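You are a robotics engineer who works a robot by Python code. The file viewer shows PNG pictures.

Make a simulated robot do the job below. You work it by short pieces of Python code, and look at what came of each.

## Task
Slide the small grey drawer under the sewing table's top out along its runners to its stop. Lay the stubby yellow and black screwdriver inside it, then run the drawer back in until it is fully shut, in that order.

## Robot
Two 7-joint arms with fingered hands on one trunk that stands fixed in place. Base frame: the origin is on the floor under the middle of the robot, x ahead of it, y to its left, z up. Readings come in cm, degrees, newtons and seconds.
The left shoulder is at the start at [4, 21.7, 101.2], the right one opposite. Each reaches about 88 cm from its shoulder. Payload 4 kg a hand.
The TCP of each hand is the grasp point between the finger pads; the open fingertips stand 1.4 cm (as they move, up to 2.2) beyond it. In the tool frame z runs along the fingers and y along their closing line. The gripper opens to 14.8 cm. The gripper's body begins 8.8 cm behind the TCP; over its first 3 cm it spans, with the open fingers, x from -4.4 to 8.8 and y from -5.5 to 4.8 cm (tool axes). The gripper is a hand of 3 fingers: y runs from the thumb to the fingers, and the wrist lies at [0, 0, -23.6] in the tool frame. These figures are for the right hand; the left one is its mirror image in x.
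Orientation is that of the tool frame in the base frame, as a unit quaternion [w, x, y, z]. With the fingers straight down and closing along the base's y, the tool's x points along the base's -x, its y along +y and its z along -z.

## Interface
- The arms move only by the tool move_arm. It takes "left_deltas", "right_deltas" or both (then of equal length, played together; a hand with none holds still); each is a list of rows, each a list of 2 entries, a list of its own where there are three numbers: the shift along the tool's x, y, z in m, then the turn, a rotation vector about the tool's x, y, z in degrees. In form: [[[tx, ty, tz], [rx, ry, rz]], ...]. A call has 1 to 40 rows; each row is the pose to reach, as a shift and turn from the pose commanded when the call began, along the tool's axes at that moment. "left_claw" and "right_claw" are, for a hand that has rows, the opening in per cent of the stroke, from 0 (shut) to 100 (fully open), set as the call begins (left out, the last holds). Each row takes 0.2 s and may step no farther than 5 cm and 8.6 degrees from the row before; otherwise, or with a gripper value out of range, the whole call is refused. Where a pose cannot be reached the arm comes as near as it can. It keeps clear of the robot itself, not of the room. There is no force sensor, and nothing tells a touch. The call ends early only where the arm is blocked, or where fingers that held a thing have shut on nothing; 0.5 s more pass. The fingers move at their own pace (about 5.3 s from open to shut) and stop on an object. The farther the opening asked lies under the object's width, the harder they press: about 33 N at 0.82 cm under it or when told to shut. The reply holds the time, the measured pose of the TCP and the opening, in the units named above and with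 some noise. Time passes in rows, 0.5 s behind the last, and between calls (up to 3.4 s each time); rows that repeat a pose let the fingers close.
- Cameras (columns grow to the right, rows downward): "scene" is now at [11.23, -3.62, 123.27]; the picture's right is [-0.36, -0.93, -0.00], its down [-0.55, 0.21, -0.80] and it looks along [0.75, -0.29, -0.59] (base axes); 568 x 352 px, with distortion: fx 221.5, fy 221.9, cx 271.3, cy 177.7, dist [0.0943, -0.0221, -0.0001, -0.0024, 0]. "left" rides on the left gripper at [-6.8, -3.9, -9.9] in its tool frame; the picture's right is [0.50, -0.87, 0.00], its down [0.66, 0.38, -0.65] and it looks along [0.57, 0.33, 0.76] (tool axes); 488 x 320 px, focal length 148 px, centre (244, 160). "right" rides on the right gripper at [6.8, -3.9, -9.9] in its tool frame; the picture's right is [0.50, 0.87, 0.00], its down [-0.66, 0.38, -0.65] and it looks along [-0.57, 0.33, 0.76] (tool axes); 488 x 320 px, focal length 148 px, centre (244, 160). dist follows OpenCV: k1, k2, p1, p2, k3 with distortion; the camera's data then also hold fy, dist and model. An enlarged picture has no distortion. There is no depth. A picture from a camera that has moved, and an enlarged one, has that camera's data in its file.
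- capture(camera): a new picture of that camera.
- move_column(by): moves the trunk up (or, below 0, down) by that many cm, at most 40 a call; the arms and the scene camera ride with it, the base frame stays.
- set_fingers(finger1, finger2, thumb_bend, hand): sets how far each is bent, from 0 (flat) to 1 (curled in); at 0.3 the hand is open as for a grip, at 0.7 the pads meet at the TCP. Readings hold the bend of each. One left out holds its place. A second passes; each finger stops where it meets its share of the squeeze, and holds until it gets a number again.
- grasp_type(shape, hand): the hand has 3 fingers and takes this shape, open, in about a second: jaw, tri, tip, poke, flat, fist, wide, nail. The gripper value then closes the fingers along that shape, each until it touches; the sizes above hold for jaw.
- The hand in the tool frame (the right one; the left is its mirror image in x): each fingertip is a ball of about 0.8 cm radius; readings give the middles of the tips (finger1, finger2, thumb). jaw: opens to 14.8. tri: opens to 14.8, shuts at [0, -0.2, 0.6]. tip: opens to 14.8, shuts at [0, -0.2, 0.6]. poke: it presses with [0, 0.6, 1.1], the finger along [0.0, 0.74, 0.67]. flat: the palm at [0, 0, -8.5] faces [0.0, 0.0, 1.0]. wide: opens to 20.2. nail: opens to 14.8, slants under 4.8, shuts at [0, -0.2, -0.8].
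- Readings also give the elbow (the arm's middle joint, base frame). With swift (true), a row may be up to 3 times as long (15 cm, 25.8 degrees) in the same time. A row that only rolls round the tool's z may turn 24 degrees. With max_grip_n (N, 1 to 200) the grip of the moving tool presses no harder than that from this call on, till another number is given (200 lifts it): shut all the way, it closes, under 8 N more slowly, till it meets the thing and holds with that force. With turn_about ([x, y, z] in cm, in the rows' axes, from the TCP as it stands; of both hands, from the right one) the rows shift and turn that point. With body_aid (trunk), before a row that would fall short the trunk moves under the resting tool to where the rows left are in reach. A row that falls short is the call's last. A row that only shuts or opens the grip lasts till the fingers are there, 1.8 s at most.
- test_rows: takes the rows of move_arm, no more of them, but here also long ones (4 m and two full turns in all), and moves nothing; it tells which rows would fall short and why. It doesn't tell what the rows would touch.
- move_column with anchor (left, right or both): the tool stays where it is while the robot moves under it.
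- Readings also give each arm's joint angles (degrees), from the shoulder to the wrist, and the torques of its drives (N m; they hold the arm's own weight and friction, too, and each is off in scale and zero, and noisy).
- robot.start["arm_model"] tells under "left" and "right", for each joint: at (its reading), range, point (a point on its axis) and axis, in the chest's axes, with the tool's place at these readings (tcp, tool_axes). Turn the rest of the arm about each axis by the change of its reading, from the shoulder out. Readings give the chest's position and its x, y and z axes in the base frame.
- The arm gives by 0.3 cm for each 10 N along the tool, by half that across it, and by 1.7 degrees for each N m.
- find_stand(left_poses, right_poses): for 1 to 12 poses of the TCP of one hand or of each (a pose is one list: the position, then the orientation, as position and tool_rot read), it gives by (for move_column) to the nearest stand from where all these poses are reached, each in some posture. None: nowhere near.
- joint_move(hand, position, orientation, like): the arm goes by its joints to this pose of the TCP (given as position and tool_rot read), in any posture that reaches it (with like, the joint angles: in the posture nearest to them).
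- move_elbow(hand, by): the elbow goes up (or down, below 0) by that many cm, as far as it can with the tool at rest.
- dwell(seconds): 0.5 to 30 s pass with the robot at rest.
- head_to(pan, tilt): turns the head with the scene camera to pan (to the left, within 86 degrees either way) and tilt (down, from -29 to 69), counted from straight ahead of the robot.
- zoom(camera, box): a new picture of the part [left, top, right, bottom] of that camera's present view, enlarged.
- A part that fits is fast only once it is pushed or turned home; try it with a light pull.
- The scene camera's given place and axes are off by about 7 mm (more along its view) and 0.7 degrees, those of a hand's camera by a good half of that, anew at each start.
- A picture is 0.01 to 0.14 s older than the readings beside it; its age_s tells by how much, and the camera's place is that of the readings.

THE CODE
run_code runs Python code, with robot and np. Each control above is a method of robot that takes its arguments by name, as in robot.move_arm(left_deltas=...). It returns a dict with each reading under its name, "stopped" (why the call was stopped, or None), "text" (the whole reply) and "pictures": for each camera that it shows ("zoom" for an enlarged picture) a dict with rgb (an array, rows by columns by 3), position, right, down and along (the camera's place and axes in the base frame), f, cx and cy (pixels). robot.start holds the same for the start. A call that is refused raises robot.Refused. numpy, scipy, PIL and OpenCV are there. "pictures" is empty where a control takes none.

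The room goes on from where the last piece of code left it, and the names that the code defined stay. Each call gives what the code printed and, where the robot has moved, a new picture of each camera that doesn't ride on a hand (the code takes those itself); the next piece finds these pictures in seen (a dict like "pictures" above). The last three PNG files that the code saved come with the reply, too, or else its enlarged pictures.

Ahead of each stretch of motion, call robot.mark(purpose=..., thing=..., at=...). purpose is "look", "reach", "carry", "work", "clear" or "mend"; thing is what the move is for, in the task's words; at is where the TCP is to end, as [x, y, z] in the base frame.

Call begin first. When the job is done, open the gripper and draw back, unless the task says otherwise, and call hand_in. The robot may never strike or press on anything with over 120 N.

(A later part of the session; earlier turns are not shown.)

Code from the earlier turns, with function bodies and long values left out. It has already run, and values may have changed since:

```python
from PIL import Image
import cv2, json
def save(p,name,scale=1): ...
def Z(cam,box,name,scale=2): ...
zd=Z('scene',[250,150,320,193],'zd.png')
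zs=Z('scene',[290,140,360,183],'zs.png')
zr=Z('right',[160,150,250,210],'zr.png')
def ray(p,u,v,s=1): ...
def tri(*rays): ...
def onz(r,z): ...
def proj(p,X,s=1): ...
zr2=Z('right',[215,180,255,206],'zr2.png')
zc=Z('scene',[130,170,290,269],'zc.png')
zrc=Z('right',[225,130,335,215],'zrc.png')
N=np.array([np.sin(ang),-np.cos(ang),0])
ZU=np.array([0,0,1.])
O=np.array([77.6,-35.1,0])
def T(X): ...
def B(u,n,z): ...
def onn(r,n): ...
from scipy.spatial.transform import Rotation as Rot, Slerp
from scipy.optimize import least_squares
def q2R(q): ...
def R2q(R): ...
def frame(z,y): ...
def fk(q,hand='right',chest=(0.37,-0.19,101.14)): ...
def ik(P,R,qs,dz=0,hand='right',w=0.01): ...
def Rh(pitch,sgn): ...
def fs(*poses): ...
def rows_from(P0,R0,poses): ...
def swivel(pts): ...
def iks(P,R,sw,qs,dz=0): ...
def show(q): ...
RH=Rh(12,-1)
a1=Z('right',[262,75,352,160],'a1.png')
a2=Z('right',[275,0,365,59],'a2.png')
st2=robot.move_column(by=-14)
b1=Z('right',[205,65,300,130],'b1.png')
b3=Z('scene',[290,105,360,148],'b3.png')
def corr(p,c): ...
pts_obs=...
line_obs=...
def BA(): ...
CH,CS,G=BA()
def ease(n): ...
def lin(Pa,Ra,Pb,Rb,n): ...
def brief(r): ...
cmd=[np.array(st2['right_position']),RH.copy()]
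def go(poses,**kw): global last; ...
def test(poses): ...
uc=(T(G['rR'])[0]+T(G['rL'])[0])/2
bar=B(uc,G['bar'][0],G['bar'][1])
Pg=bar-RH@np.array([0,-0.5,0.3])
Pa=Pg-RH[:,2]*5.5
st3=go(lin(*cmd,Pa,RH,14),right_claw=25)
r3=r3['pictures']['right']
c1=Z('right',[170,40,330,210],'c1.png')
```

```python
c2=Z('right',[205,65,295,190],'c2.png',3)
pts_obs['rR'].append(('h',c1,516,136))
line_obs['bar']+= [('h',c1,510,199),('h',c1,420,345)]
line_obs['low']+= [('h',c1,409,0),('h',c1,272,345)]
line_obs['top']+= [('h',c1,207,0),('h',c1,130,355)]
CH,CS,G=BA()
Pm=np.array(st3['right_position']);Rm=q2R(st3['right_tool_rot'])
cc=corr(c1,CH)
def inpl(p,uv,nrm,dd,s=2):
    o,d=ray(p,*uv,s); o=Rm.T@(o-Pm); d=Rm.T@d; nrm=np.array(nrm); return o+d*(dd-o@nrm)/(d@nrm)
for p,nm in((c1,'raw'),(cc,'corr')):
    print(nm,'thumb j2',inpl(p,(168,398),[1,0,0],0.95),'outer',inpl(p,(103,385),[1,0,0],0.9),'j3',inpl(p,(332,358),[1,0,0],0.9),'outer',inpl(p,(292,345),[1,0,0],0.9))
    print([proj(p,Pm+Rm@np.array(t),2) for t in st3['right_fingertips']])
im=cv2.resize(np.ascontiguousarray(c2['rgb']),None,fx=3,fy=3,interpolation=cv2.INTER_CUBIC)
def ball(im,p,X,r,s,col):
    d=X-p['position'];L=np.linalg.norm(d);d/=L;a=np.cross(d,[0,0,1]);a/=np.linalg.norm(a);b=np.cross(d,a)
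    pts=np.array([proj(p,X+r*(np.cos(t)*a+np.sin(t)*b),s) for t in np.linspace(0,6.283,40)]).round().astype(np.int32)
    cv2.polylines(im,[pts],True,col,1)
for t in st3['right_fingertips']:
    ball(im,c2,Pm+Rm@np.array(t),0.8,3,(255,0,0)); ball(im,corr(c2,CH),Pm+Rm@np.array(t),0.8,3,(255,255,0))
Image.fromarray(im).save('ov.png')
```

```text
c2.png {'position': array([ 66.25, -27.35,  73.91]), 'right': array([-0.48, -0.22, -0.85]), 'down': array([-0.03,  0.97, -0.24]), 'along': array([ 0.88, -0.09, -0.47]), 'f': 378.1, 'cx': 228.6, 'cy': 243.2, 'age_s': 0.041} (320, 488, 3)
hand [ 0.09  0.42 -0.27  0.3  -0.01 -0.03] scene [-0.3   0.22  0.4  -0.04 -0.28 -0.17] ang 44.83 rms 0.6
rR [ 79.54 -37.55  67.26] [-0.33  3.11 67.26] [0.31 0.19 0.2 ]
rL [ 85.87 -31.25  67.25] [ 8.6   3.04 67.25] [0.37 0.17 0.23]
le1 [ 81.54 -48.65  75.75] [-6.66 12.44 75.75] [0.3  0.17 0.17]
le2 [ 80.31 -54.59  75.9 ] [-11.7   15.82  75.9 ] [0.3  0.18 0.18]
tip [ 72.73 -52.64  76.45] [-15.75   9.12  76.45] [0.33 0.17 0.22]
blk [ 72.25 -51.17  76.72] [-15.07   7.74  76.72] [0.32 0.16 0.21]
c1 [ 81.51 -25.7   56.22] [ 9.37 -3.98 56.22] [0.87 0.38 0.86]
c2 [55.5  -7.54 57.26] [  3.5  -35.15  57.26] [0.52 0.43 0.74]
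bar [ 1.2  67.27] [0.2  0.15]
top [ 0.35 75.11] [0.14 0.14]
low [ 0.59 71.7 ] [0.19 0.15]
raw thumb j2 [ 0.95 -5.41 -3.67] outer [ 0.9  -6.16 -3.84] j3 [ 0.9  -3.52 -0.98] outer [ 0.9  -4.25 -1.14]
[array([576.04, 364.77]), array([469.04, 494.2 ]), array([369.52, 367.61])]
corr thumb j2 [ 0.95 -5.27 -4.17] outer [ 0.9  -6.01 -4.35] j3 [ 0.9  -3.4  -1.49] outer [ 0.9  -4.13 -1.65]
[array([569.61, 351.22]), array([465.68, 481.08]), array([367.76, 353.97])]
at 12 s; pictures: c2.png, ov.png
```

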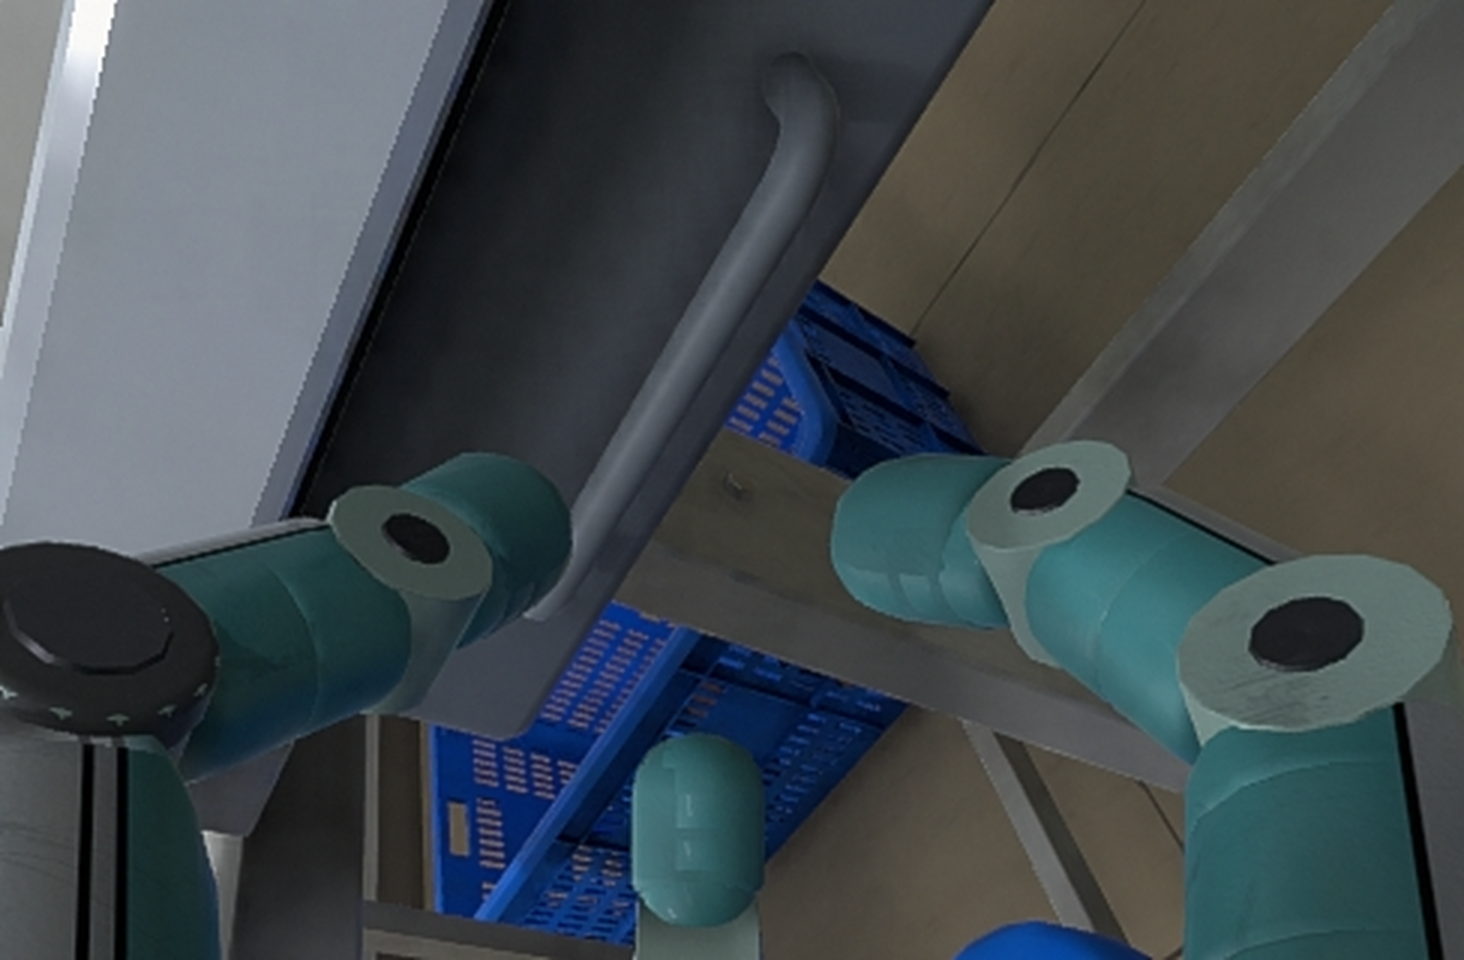

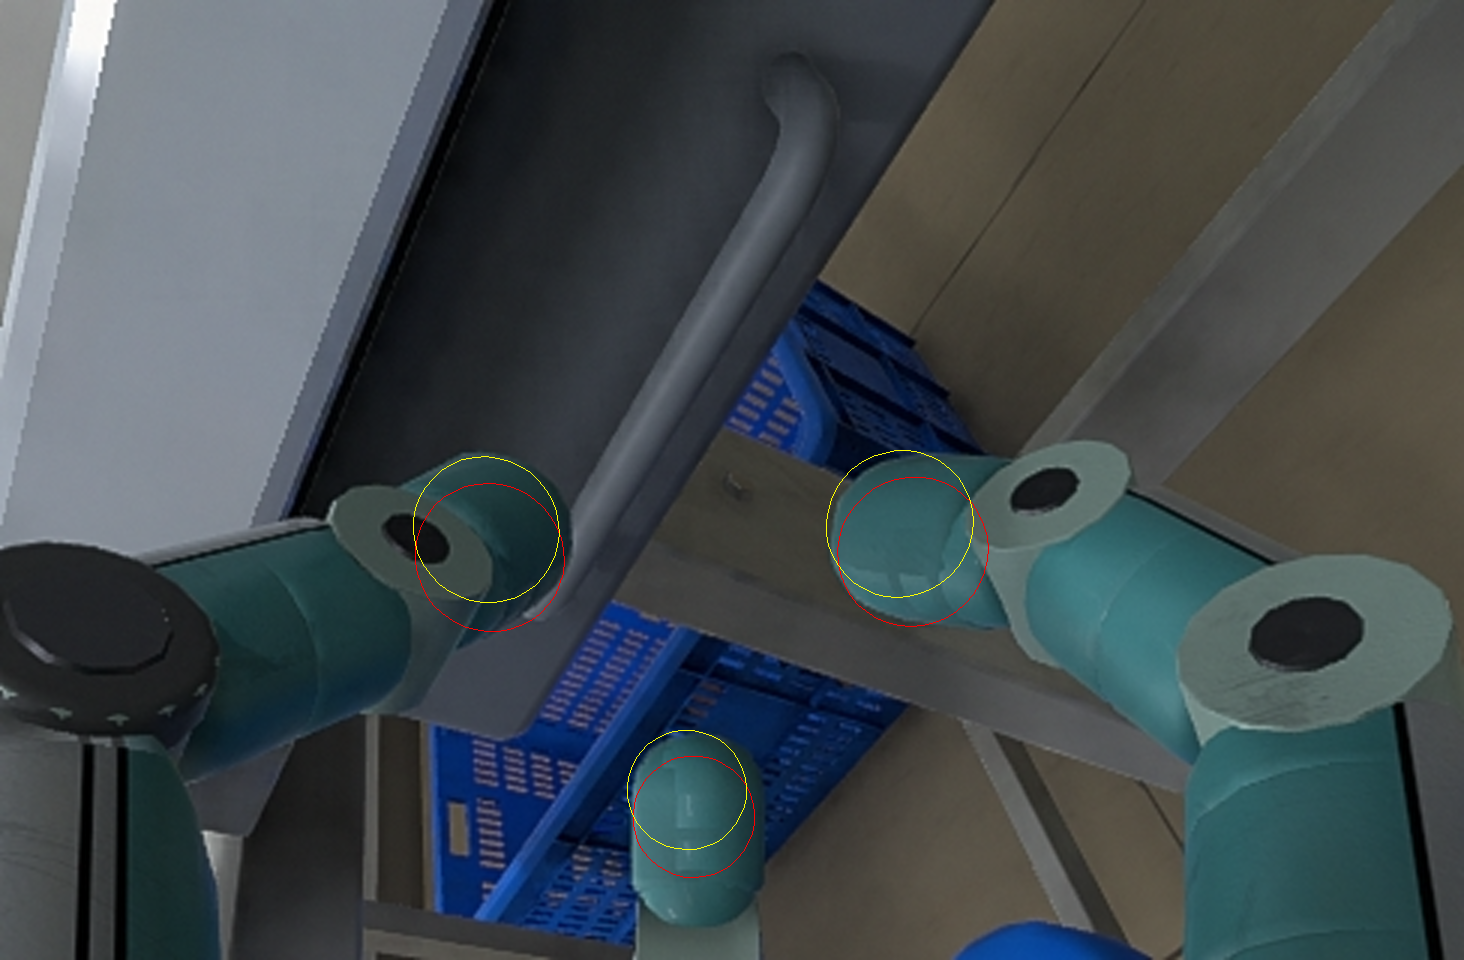

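```python
fixed=[('h',c2,uv,Pm+Rm@np.array(t),3) for uv,t in zip([(912,535),(698,800),(492,533)],st3['right_fingertips'])]
import inspect
def BA(verbose=True):
    pk=list(pts_obs); lk=list(line_obs)
    x0=np.r_[np.zeros(12),44.4,np.concatenate([tri(*[ray(p,u,v,2) for c,p,u,v in pts_obs[k]])[0] for k in pk]),np.concatenate([[0,72] for k in lk])]
    def f(x):
        C={'h':x[:6],'s':x[6:12]}; res=list(x[:3]/0.25)+list(x[3:6]/0.25)+list(x[6:9]/np.array([.45,.45,.8]))+list(x[9:12]/0.45)
        a=np.radians(x[12]);Uu=np.array([np.cos(a),np.sin(a),0]);Nn=np.array([np.sin(a),-np.cos(a),0])
        for c,p,uv,X,s in fixed:
            o,d=ray(corr(p,C[c]),*uv,s); res+=list(np.cross(X-o,d)/0.1)
        for i,k in enumerate(pk):
            X=x[13+3*i:16+3*i]
            for c,p,u,v in pts_obs[k]:
                o,d=ray(corr(p,C[c]),u,v,2); s=np.hypot(0.07,0.0015*np.linalg.norm(X-o))*(3 if k[0]=='c' else 1); res+=list(np.cross(X-o,d)/s)
        j=13+3*len(pk)
        for i,k in enumerate(lk):
            X=O+x[j+2*i]*Nn+x[j+2*i+1]*ZU
            for c,p,u,v in line_obs[k]:
                o,d=ray(corr(p,C[c]),u,v,2); n=np.cross(d,Uu); n/=np.linalg.norm(n); res.append((X-o)@n/np.hypot(0.07,0.0015*np.linalg.norm(X-o)))
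        return np.array(res)
    r=least_squares(f,x0); x=r.x; sd=np.sqrt(np.diag(np.linalg.inv(r.jac.T@r.jac)))
    print('hand',x[:6],'scene',x[6:12],'ang',x[12].round(2),sd[12].round(2),'rms',np.sqrt(np.mean(r.fun**2)).round(2))
    out={'ang':x[12]}
    for i,k in enumerate(pk): out[k]=x[13+3*i:16+3*i]; print(k,out[k],T(out[k]),sd[13+3*i:16+3*i])
    j=13+3*len(pk)
    for i,k in enumerate(lk): out[k]=x[j+2*i:j+2*i+2]; print(k,out[k],sd[j+2*i:j+2*i+2])
    return x[:6],x[6:12],out
CH,CS,G=BA()
ang=np.radians(G['ang']); U=np.array([np.cos(ang),np.sin(ang),0]); N=np.array([np.sin(ang),-np.cos(ang),0])
uc=(T(G['rR'])[0]+T(G['rL'])[0])/2; bar=B(uc,*G['bar']); print('bar',bar,T(bar),T(G['rR']),T(G['rL']))
RG=Rot.from_euler('z',5,degrees=True).as_matrix()@Rh(4,-1)
Pg=bar-RG@np.array([0,-0.5,0.05])
for t in st3['right_fingertips']: print('tip',T(Pg+RG@np.array(t)))
for t in ([0,-4.11,-0.85],[0,-5.0,-2.2],[0,-5.96,-3.55]): print('thumb back',T(Pg+RG@np.array(t)))
rv=Rot.from_matrix(cmd[1].T@RG).as_rotvec(); path=[]
for s in ease(9):
    k=min(1,s/0.65); k=k*(2-k); P=cmd[0]+(Pg-cmd[0])*s; P[2]=cmd[0][2]+(Pg[2]-cmd[0][2])*k
    path.append((P,cmd[1]@Rot.from_rotvec(rv*k).as_matrix()))
test(path)
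```

```text
hand [-0.    0.32 -0.29  0.19 -0.01 -0.05] scene [-0.26  0.16  0.39 -0.01 -0.3  -0.14] ang 44.85 0.26 rms 0.6
rR [ 79.57 -37.57  67.36] [-0.32  3.14 67.36] [0.26 0.17 0.16]
rL [ 85.9  -31.26  67.34] [ 8.62  3.06 67.34] [0.33 0.13 0.21]
le1 [ 81.65 -48.73  75.78] [-6.64 12.57 75.78] [0.24 0.15 0.15]
le2 [ 80.42 -54.67  75.92] [-11.68  15.96  75.92] [0.24 0.16 0.16]
tip [ 72.8  -52.71  76.47] [-15.76   9.22  76.47] [0.28 0.15 0.21]
blk [ 72.32 -51.25  76.74] [-15.07   7.84  76.74] [0.27 0.14 0.2 ]
c1 [ 81.61 -25.75  56.25] [ 9.4  -3.88 56.25] [0.85 0.37 0.86]
c2 [55.59 -7.58 57.26] [  3.53 -35.07  57.26] [0.5  0.43 0.73]
bar [ 1.25 67.36] [0.18 0.11]
top [ 0.39 75.2 ] [0.13 0.09]
low [ 0.62 71.8 ] [0.18 0.1 ]
bar [ 81.41 -33.08  67.36] [ 4.13  1.25 67.36] [-0.34  3.14 67.36] [ 8.6   3.13 67.34]
tip [ 1.8   1.9  65.52]
tip [ 6.47  1.5  65.53]
tip [ 4.18  1.99 69.43]
thumb back [ 4.07  0.61 71.03]
thumb back [ 3.96 -0.67 72.01]
thumb back [ 3.85 -1.94 73.06]
every row is in reach
right fingertips at the last pose, as now bent (base frame): [[80.3, -35.0, 65.5], [83.2, -31.6, 65.5], [82.0, -33.4, 69.4]]
at 12 s; pictures: scene
```

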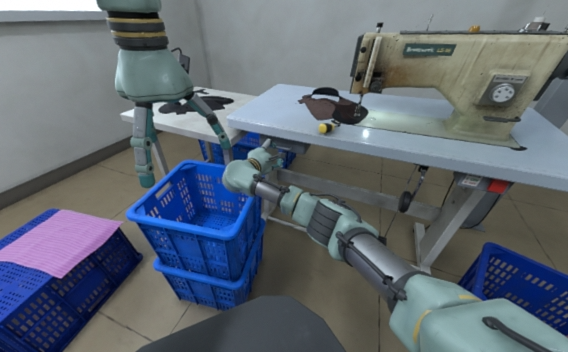

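```python
robot.mark(purpose='reach',thing='the small grey drawer (its handle)',at=[float(x) for x in Pg])
st4=go(path)
d1=Z('right',[150,50,340,230],'d1.png')
d2=Z('scene',[240,120,330,176],'d2.png')
```

```text
stopped: None | t 14.4
pos [81.35, -32.93, 66.83] T [ 4.19  1.11 66.83] rot [0.287, -0.309, 0.665, -0.617] w 3.61 bend [0.6, 0.6, 0.61] tips [[2.37, 1.31, 0.62], [-2.31, 1.3, 0.63], [0.01, -2.61, 0.64]]
q [64.2, 13.3, -62.2, 44.1, 128.2, 77.5, 71.2] tau [25.72, 0.2, 2.35, 2.03, -1.02, -0.37, -0.12] elbow [37.46, -27.65, 72.48] chest [0.38, -0.12, 86.98]
err [ 0.    0.09 -0.04] [-0.28 -0.02  0.02]
d1.png {'position': array([ 69.58, -31.92,  71.55]), 'right': array([-0.37, -0.34, -0.86]), 'down': array([-0.1 ,  0.94, -0.33]), 'along': array([ 0.92, -0.04, -0.38]), 'f': 262.6, 'cx': 242.2, 'cy': 195.6, 'age_s': 0.022} (320, 488, 3)
d2.png {'position': array([ 11.32,  -3.46, 109.15]), 'right': array([-0.36, -0.93,  0.  ]), 'down': array([-0.56,  0.21, -0.8 ]), 'along': array([ 0.75, -0.29, -0.59]), 'f': 1399.9, 'cx': 197.9, 'cy': 361.7, 'age_s': 0.041} (351, 568, 3)
at 14 s; pictures: scene, d1.png, d2.png
```

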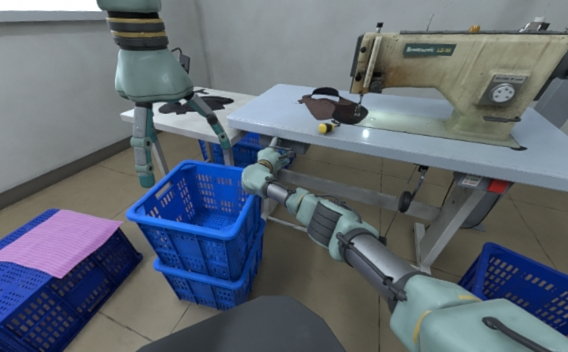

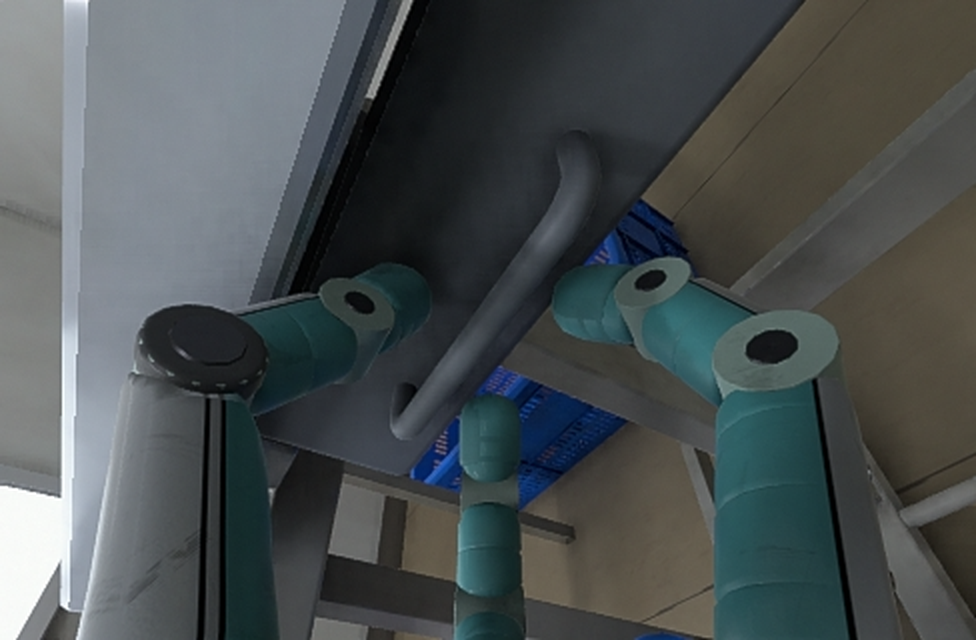

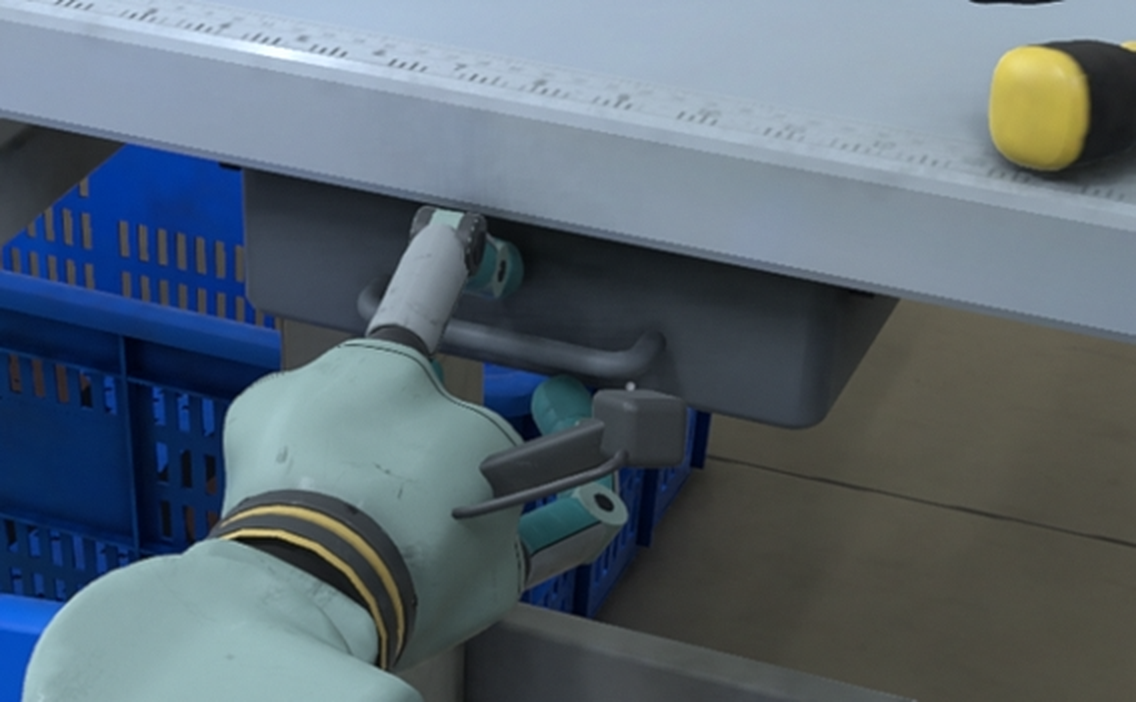

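```python
pts_obs['rR']+= [('h',d1,575,149),('s',d2,651,343)]; pts_obs['rL'].append(('h',d1,405,394))
line_obs['bar']+= [('h',d1,560,227),('h',d1,425,402),('s',d2,460,337),('s',d2,600,364)]
line_obs['low']+= [('h',d1,396,0),('h',d1,272,300)]
line_obs['top']+= [('h',d1,87,0),('h',d1,83,600)]
CH,CS,G=BA()
barn=B(uc,*G['bar']); print('bar in tool',q2R(st4['right_tool_rot']).T@(barn-st4['right_position']))
d0=robot.capture(camera='right')['pictures']['right']; save(d0,'d0.png',2)
```

```text
hand [ 0.06  0.31 -0.17  0.19 -0.23  0.07] scene [-0.24  0.11  0.49  0.01 -0.32  0.09] ang 44.37 0.22 rms 0.69
rR [ 79.82 -37.7   67.2 ] [-0.26  3.41 67.2 ] [0.24 0.14 0.13]
rL [ 86.2  -31.34  67.23] [ 8.75  3.4  67.23] [0.23 0.07 0.12]
le1 [ 81.89 -48.88  75.63] [-6.68 12.79 75.63] [0.22 0.14 0.14]
le2 [ 80.64 -54.85  75.76] [-11.77  16.14  75.76] [0.22 0.15 0.14]
tip [ 72.92 -52.83  76.35] [-15.83   9.27  76.35] [0.27 0.14 0.2 ]
blk [ 72.43 -51.37  76.62] [-15.13   7.89  76.62] [0.26 0.13 0.19]
c1 [ 81.98 -25.83  55.98] [ 9.64 -3.48 55.98] [0.85 0.37 0.86]
c2 [55.92 -7.54 57.02] [  4.06 -34.83  57.02] [0.49 0.43 0.72]
bar [ 1.41 67.26] [0.17 0.1 ]
top [ 0.58 75.12] [0.1  0.08]
low [ 0.78 71.72] [0.15 0.08]
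bar in tool [ 0.09 -0.46  0.27]
at 14 s; pictures: d0.png
```

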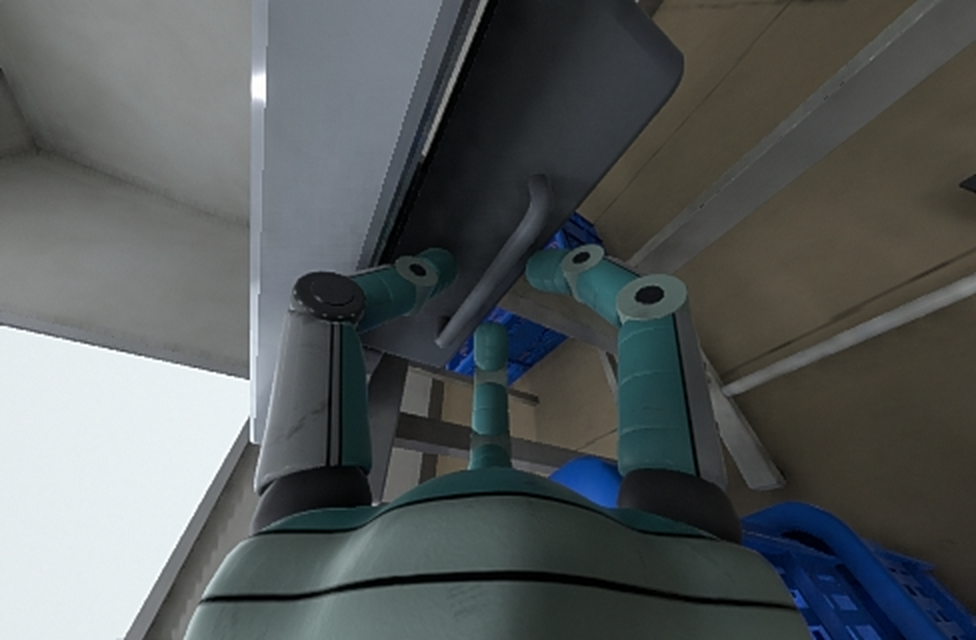

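```python
ang=np.radians(44.5); U=np.array([np.cos(ang),np.sin(ang),0]); N=np.array([np.sin(ang),-np.cos(ang),0])
Pg=cmd[0]+N*0.3
robot.mark(purpose='reach',thing='the small grey drawer (its handle)',at=[float(x) for x in Pg])
st5=go([(Pg,RG)]*6,right_claw=0,max_grip_n=25)
e1=Z('right',[150,50,340,230],'e1.png')
```

```text
stopped: None | t 16.1
pos [81.7, -33.22, 66.82] T [ 4.24  1.53 66.82] rot [0.287, -0.309, 0.665, -0.617] w 0.34 bend [0.7, 0.69, 0.66] tips [[0.64, 0.3, 0.67], [-0.72, 0.37, 0.64], [-0.05, -1.49, 0.6]]
q [64.4, 13.0, -62.0, 42.8, 128.3, 76.4, 71.9] tau [24.38, 0.54, 2.26, 2.38, -0.99, -0.31, -0.13] elbow [36.82, -27.34, 72.66] chest [0.38, -0.12, 86.97]
err [ 0.14  0.02 -0.05] [-0.28 -0.02  0.02]
e1.png {'position': array([ 69.87, -32.17,  71.44]), 'right': array([-0.37, -0.34, -0.86]), 'down': array([-0.1 ,  0.94, -0.33]), 'along': array([ 0.92, -0.04, -0.38]), 'f': 262.6, 'cx': 242.2, 'cy': 195.6, 'age_s': 0.053} (320, 488, 3)
at 16 s; pictures: scene, e1.png
```

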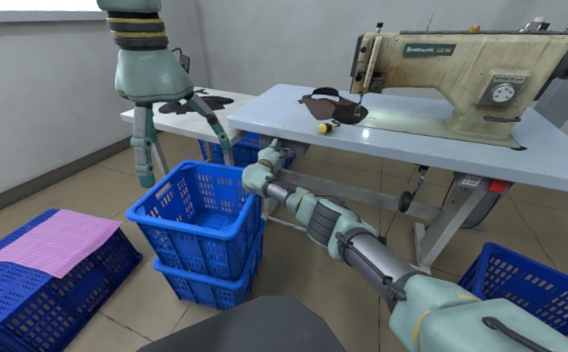

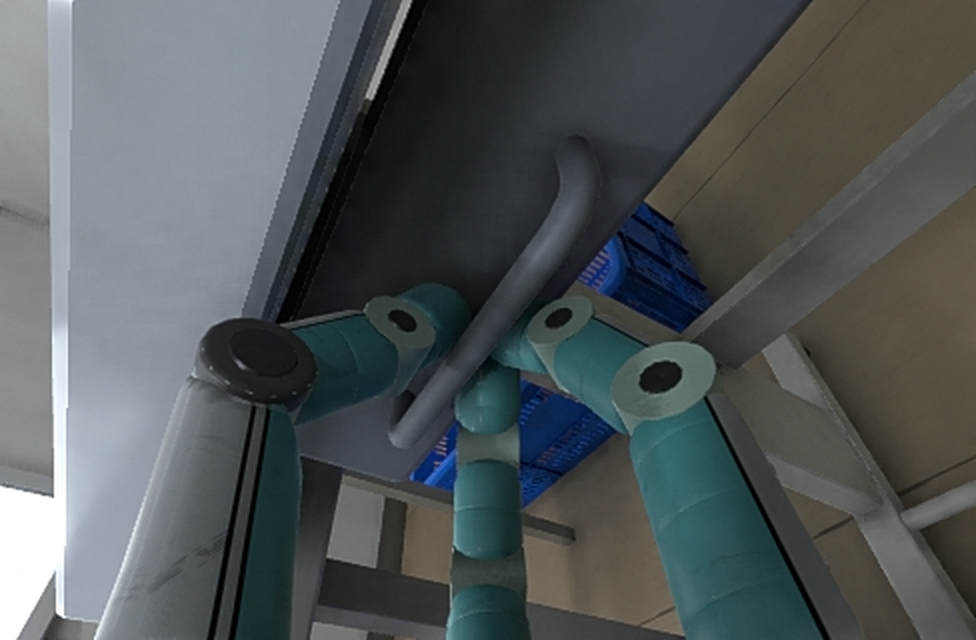

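```python
robot.mark(purpose='work',thing='the small grey drawer: slide it out',at=[float(x) for x in Pg-N*10])
st6=go(lin(Pg,RG,Pg-N*10,RG,14))
f0=robot.capture(camera='right')['pictures']['right']; save(f0,'f0.png',2)
f2=Z('scene',[225,115,345,190],'f2.png')
```

```text
stopped: None | t 19.2
pos [74.52, -26.17, 66.98] T [ 4.06 -8.53 66.98] rot [0.287, -0.309, 0.664, -0.617] w 0.58 bend [0.72, 0.72, 0.67] tips [[0.46, -0.07, 0.33], [-0.6, 0.05, 0.37], [0.0, -1.06, 0.45]]
q [59.0, 16.5, -66.0, 70.1, 118.4, 105.3, 54.8] tau [21.13, -0.98, 3.12, 2.59, -0.92, -0.34, -0.16] elbow [35.27, -29.38, 69.58] chest [0.37, -0.12, 87.01]
err [-0.03 -0.06  0.11] [-0.21 -0.05 -0.01]
f2.png {'position': array([ 11.31,  -3.46, 109.18]), 'right': array([-0.36, -0.93,  0.  ]), 'down': array([-0.56,  0.21, -0.8 ]), 'along': array([ 0.75, -0.29, -0.59]), 'f': 1045.1, 'cx': 220.0, 'cy': 293.1, 'age_s': 0.017} (351, 568, 3)
at 19 s; pictures: scene, f0.png, f2.png
```

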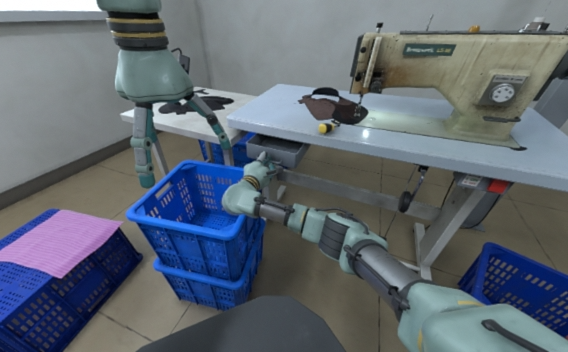

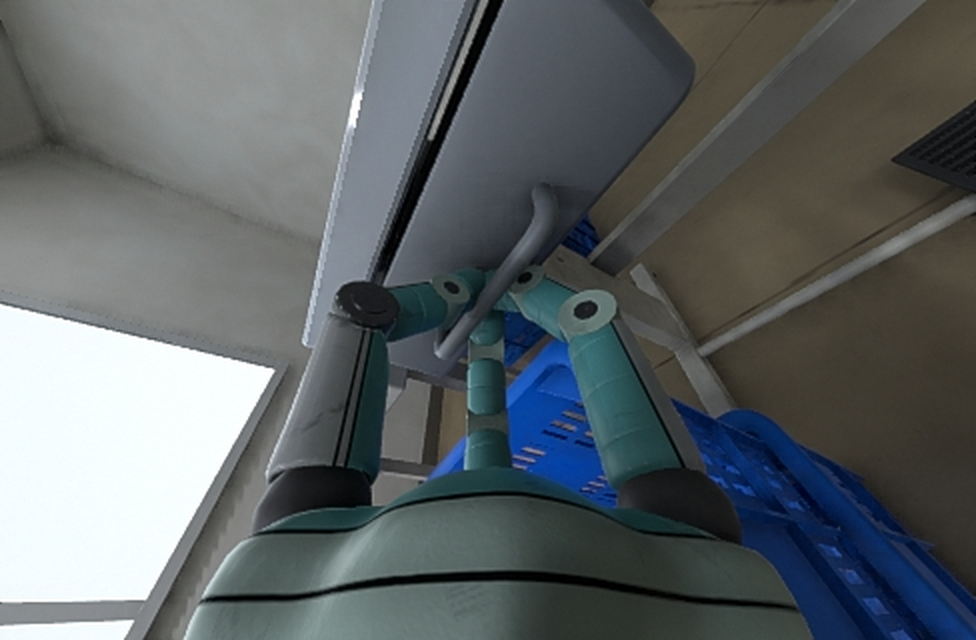

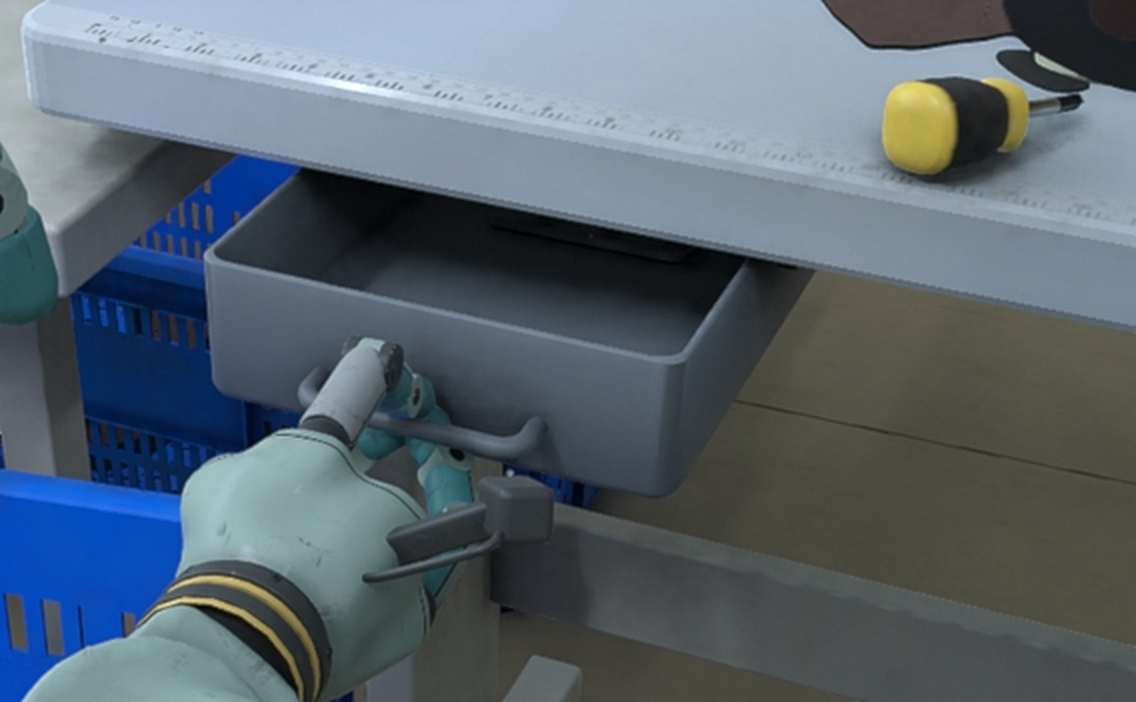

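```python
print('visible side to',T(onz(ray(corr(f2,CS),815,271,2),65.3)))
robot.mark(purpose='work',thing='the small grey drawer: slide it out to its stop',at=[float(x) for x in Pg-N*18])
D=10
tips6=np.array(st6['right_fingertips'])
for Dn in (13.5,15.2,16.9):
    r=go(lin(cmd[0],RG,Pg-N*Dn,RG,5 if Dn-D>2 else 3)); D=Dn
    lag=(np.array(r['right_position'])-(Pg-N*D))@N; dt=np.abs(np.array(r['right_fingertips'])-tips6).max()
    print('D',D,'lag',round(lag,2),'tips moved',round(dt,2))
    if r['stopped'] or lag>0.25 or dt>0.3: break
g0=robot.capture(camera='right')['pictures']['right']; save(g0,'g0.png',2)
g2=Z('scene',[215,120,335,195],'g2.png')
```

```text
visible side to [-5.52 12.58 65.3 ]
stopped: None | t 20.6
pos [72.08, -23.58, 66.89] T [  4.14 -12.09  66.89] rot [0.287, -0.309, 0.664, -0.617] w 0.58 bend [0.72, 0.72, 0.67] tips [[0.46, -0.07, 0.33], [-0.6, 0.05, 0.37], [0.0, -1.06, 0.45]]
q [58.4, 16.2, -68.5, 76.2, 113.7, 114.7, 49.6] tau [20.83, -1.5, 2.72, 3.29, -0.96, -0.58, -0.17] elbow [35.07, -29.47, 69.33] chest [0.36, -0.12, 86.95]
err [-0.01  0.03  0.02] [-0.21 -0.05 -0.01]
D 13.5 lag -0.03 tips moved 0.0
stopped: None | t 21.5
pos [70.82, -22.45, 66.81] T [  4.03 -13.77  66.81] rot [0.288, -0.309, 0.664, -0.617] w 0.58 bend [0.72, 0.72, 0.67] tips [[0.46, -0.07, 0.33], [-0.6, 0.05, 0.37], [0.0, -1.06, 0.45]]
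q [57.6, 15.7, -68.8, 78.7, 110.7, 118.7, 46.7] tau [19.86, -1.93, 2.72, 2.83, -0.54, -0.47, -0.17] elbow [34.87, -28.88, 68.84] chest [0.33, -0.12, 86.96]
err [-0.08 -0.05 -0.06] [-0.17 -0.13  0.06]
D 15.2 lag -0.02 tips moved 0.0
stopped: None | t 22.5
pos [69.85, -21.16, 66.92] T [  4.24 -15.37  66.92] rot [0.288, -0.309, 0.664, -0.617] w 0.58 bend [0.72, 0.72, 0.67] tips [[0.46, -0.07, 0.33], [-0.6, 0.05, 0.37], [0.0, -1.06, 0.45]]
q [56.9, 15.0, -69.0, 81.0, 107.5, 122.7, 43.6] tau [18.81, -2.18, 2.69, 3.09, -0.27, -0.38, -0.18] elbow [34.72, -28.45, 68.38] chest [0.33, -0.11, 86.96]
err [0.14 0.02 0.05] [-0.17 -0.13  0.06]
D 16.9 lag 0.08 tips moved 0.0
g2.png {'position': array([ 11.25,  -3.46, 109.14]), 'right': array([-0.36, -0.93,  0.  ]), 'down': array([-0.55,  0.21, -0.8 ]), 'along': array([ 0.75, -0.29, -0.59]), 'f': 1043.0, 'cx': 266.3, 'cy': 269.5, 'age_s': 0.046} (351, 568, 3)
at 23 s; pictures: scene, g0.png, g2.png
```

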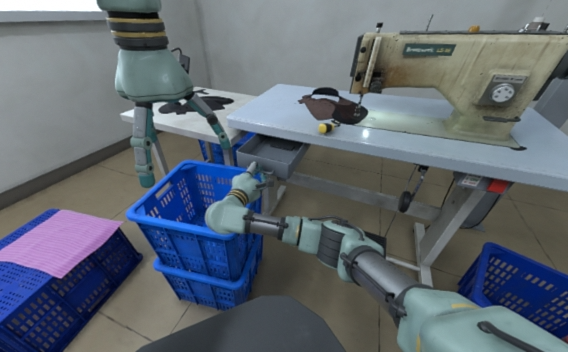

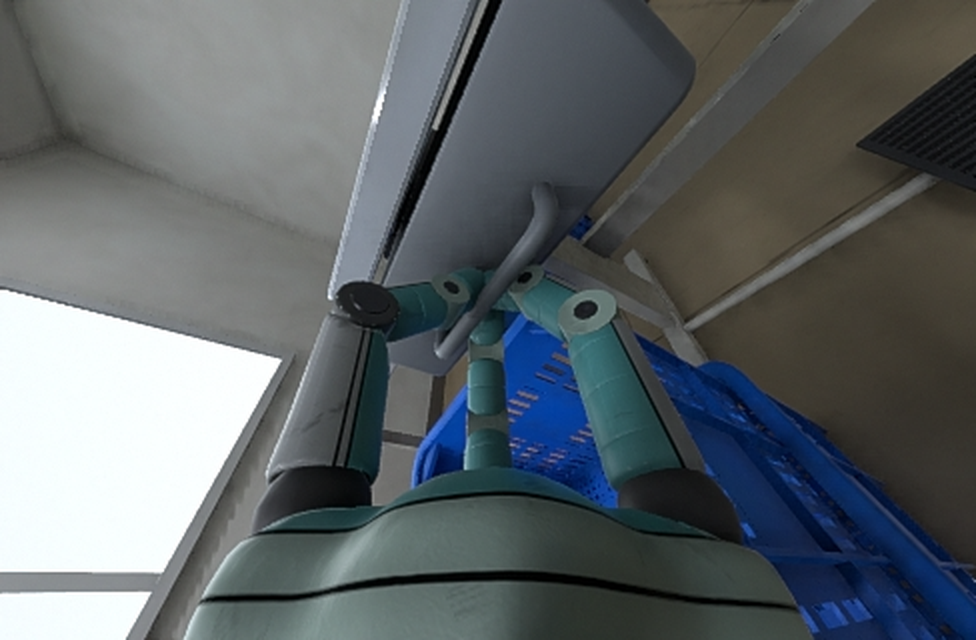

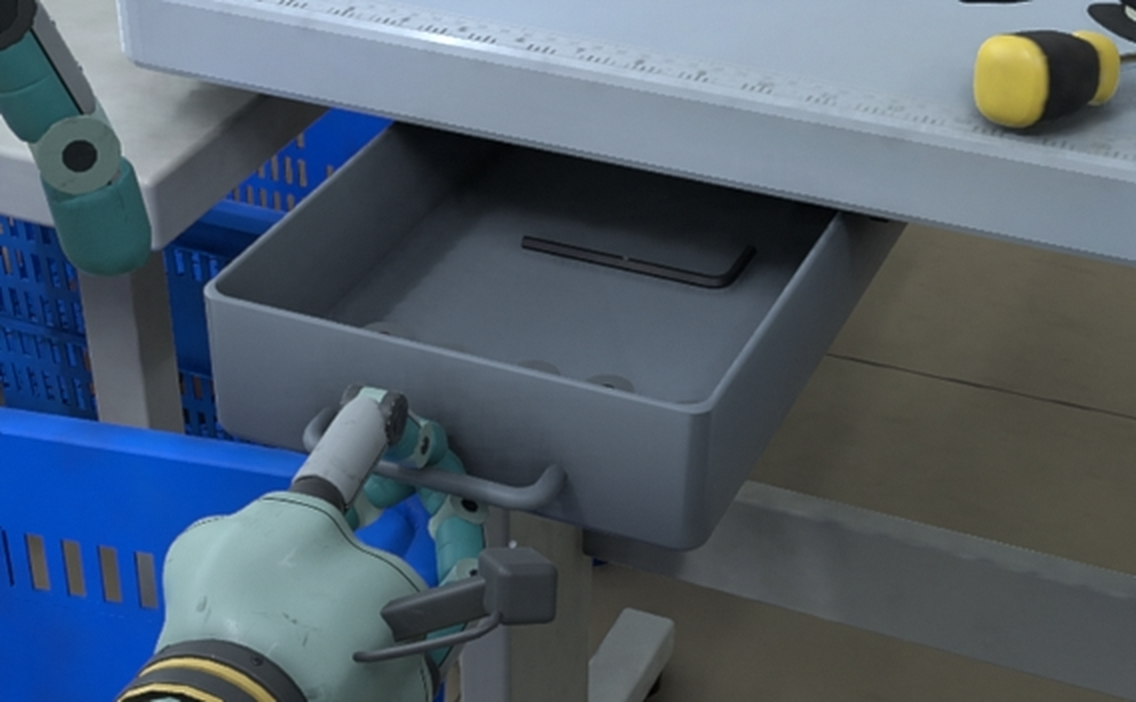

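```python
robot.mark(purpose='work',thing='the small grey drawer: slide it out to its stop',at=[float(x) for x in Pg-N*22])
for Dn in (18.7,20.6,22.5,24.4):
    r=go(lin(cmd[0],RG,Pg-N*Dn,RG,3)); D=Dn
    lag=(np.array(r['right_position'])-(Pg-N*D))@N; dt=np.abs(np.array(r['right_fingertips'])-tips6).max()
    print('D',D,'lag',round(lag,2),'tips moved',round(dt,2))
    if r['stopped'] or lag>0.2 or dt>0.2: break
h0=robot.capture(camera='right')['pictures']['right']; save(h0,'h0.png',2)
h2=Z('scene',[210,120,330,195],'h2.png')
```

```text
stopped: None | t 23.6
pos [68.34, -19.93, 66.89] T [  4.03 -17.31  66.89] rot [0.287, -0.309, 0.664, -0.618] w 0.58 bend [0.72, 0.72, 0.67] tips [[0.46, -0.07, 0.33], [-0.6, 0.05, 0.37], [0.0, -1.06, 0.45]]
q [56.8, 14.5, -70.5, 83.2, 104.3, 127.8, 40.4] tau [19.98, -2.48, 3.08, 3.2, -0.92, -0.65, -0.18] elbow [34.76, -28.0, 68.23] chest [0.34, -0.03, 87.05]
err [-0.11 -0.03  0.02] [-0.13 -0.01 -0.05]
D 18.7 lag -0.05 tips moved 0.0
stopped: None | t 24.5
pos [67.17, -18.55, 67.01] T [  4.16 -19.11  67.01] rot [0.288, -0.308, 0.664, -0.617] w 0.58 bend [0.72, 0.72, 0.67] tips [[0.46, -0.07, 0.33], [-0.6, 0.05, 0.37], [0.0, -1.06, 0.45]]
q [55.8, 13.4, -70.5, 85.2, 100.1, 131.9, 36.7] tau [18.84, -2.87, 3.07, 2.96, -0.33, -0.56, -0.2] elbow [34.42, -27.42, 67.73] chest [0.31, -0.03, 87.05]
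err [ 0.05 -0.01  0.14] [-0.14 -0.06  0.13]
D 20.6 lag 0.04 tips moved 0.0
stopped: None | t 25.6
pos [66.29, -17.94, 66.93] T [  3.96 -20.17  66.93] rot [0.286, -0.308, 0.665, -0.618] w 0.59 bend [0.72, 0.72, 0.67] tips [[0.46, -0.07, 0.33], [-0.6, 0.05, 0.37], [0.0, -1.06, 0.45]]
q [54.9, 12.4, -70.0, 86.6, 96.2, 135.2, 33.0] tau [15.16, -7.79, 1.07, 5.27, -0.05, -0.1, -0.18] elbow [34.35, -26.66, 67.19] chest [0.53, -0.13, 87.0]
err [ 0.5  -0.75  0.06] [-0.2   0.17 -0.01]
D 22.5 lag 0.89 tips moved 0.0
h2.png {'position': array([ 11.46,  -3.58, 109.2 ]), 'right': array([-0.36, -0.93,  0.  ]), 'down': array([-0.56,  0.21, -0.8 ]), 'along': array([ 0.75, -0.29, -0.6 ]), 'f': 1043.0, 'cx': 289.4, 'cy': 269.5, 'age_s': 0.042} (351, 568, 3)
at 26 s; pictures: scene, h0.png, h2.png
```

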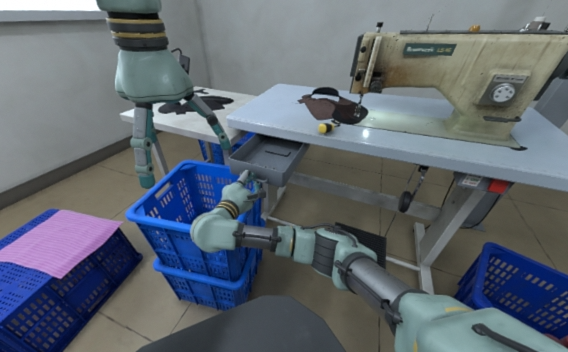

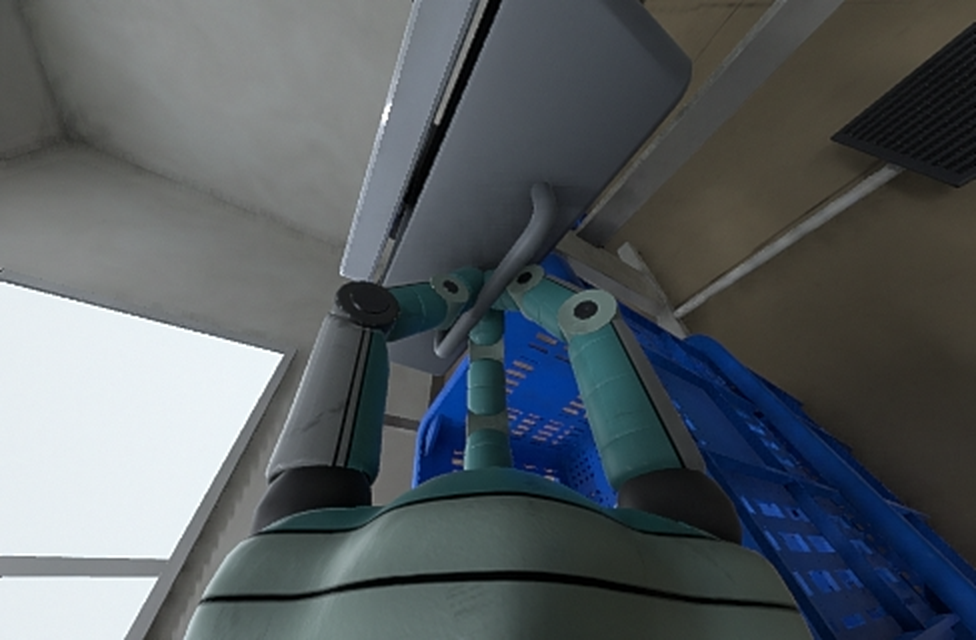

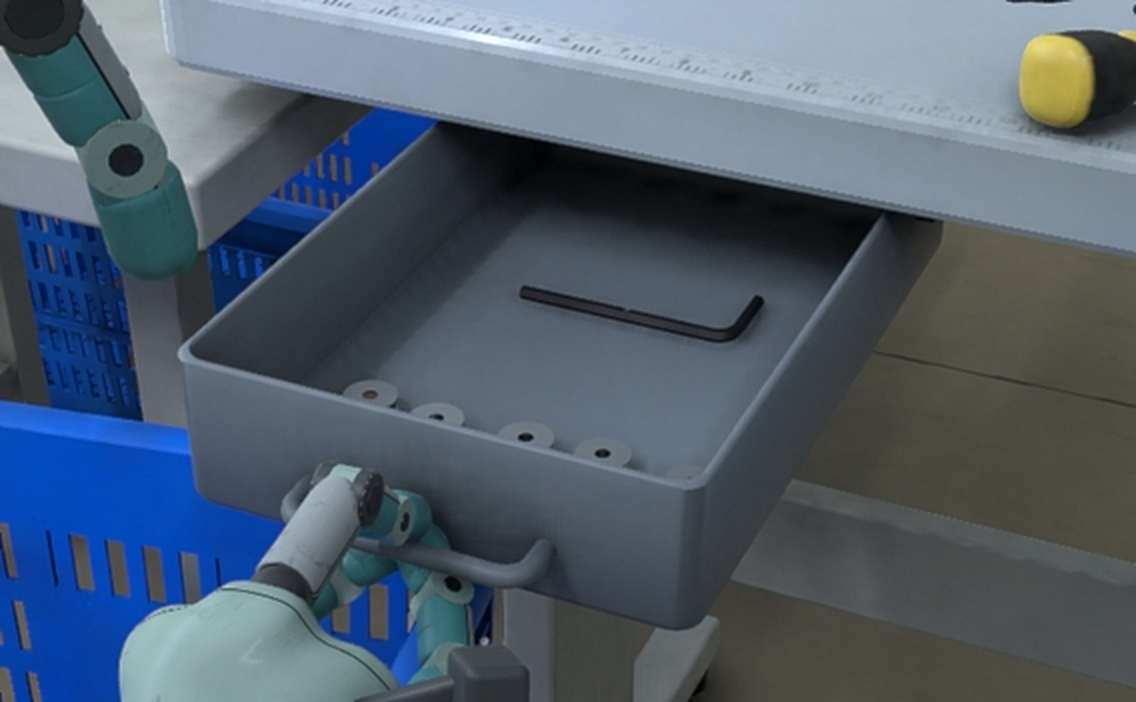

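```python
stStop=last
hc=corr(h2,CS)
for n,uv,z in [('FL top',(183,353),71.2),('FR top',(700,487),71.2),('L top',(440,122),71.2),('R top',(885,213),71.2),('key end',(523,293),65.8),('key bend',(730,335),65.8),('key end2',(760,299),65.8),
  ('bob1',(370,394),66.5),('bob2',(437,416),66.5),('bob3',(526,436),66.5),('bob4',(603,452),66.5),('bob5',(690,478),66.5),('rear bottom',(941,250),65.2),('front bottom',(670,629),65.2)]:
    print(n,T(onz(ray(hc,*uv,2),z)))
print('top z',T(onn(ray(hc,450,428,2),3.4-21.6)),'bottom z',T(onn(ray(hc,600,610,2),3.4-21.6)))
# screwdriver silhouettes
i1=Z('scene',[308,115,348,140],'i1.png')
def mask(p,box):
    im=p['rgb'].astype(float); r,g,b=im[...,0],im[...,1],im[...,2]
    m=((r-b>25)|((r+g+b<215)&(b-r<13)))
    mm=np.zeros_like(m); mm[box[1]//2:box[3]//2,box[0]//2:box[2]//2]=True
    m=(m&mm).astype(np.uint8); m=cv2.morphologyEx(m,cv2.MORPH_CLOSE,np.ones((5,5))); m=cv2.morphologyEx(m,cv2.MORPH_OPEN,np.ones((7,7)))
    n,l,s,c=cv2.connectedComponentsWithStats(m); return (l==1+np.argmax(s[1:,4])).astype(np.uint8)
views=[(zs,CS,(375,293,615,470)),(b3,CS,(460,288,724,468)),(zr,CH,(360,238,555,390))]
out=[]
for p,c,bx in views:
    m=mask(p,bx); im=np.ascontiguousarray(p['rgb']).copy(); cs,_=cv2.findContours(m,cv2.RETR_EXTERNAL,cv2.CHAIN_APPROX_NONE); cv2.drawContours(im,cs,-1,(255,0,0),1)
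    cx,cy=(bx[0]+bx[2])//4,(bx[1]+bx[3])//4; out.append(cv2.resize(im[cy-60:cy+60,cx-80:cx+80],None,fx=3,fy=3))
Image.fromarray(np.hstack(out)).save('ov.png')
```

```text
FL top [ 13.36 -18.37  71.2 ]
FR top [ -5.87 -18.51  71.2 ]
L top [13.75  1.49 71.2 ]
R top [-5.54  1.33 71.2 ]
key end [ 8.65 -1.42 65.8 ]
key bend [-0.33 -1.06 65.8 ]
key end2 [-0.42  2.11 65.8 ]
bob1 [ 10.06 -11.7   66.5 ]
bob2 [  7.06 -12.    66.5 ]
bob3 [  3.48 -11.85  66.5 ]
bob4 [  0.5  -11.65  66.5 ]
bob5 [ -2.98 -11.88  66.5 ]
rear bottom [-5.72 10.22 65.2 ]
front bottom [ -5.   -18.53  65.2 ]
top z [  3.12 -18.2   70.78] bottom z [ -2.31 -18.2   64.89]
i1.png {'position': array([ 11.46,  -3.58, 109.2 ]), 'right': array([-0.36, -0.93,  0.  ]), 'down': array([-0.56,  0.21, -0.8 ]), 'along': array([ 0.75, -0.29, -0.6 ]), 'f': 3132.2, 'cx': -510.8, 'cy': 877.4, 'age_s': 0.042} (351, 568, 3)
at 26 s; pictures: i1.png, ov.png
```

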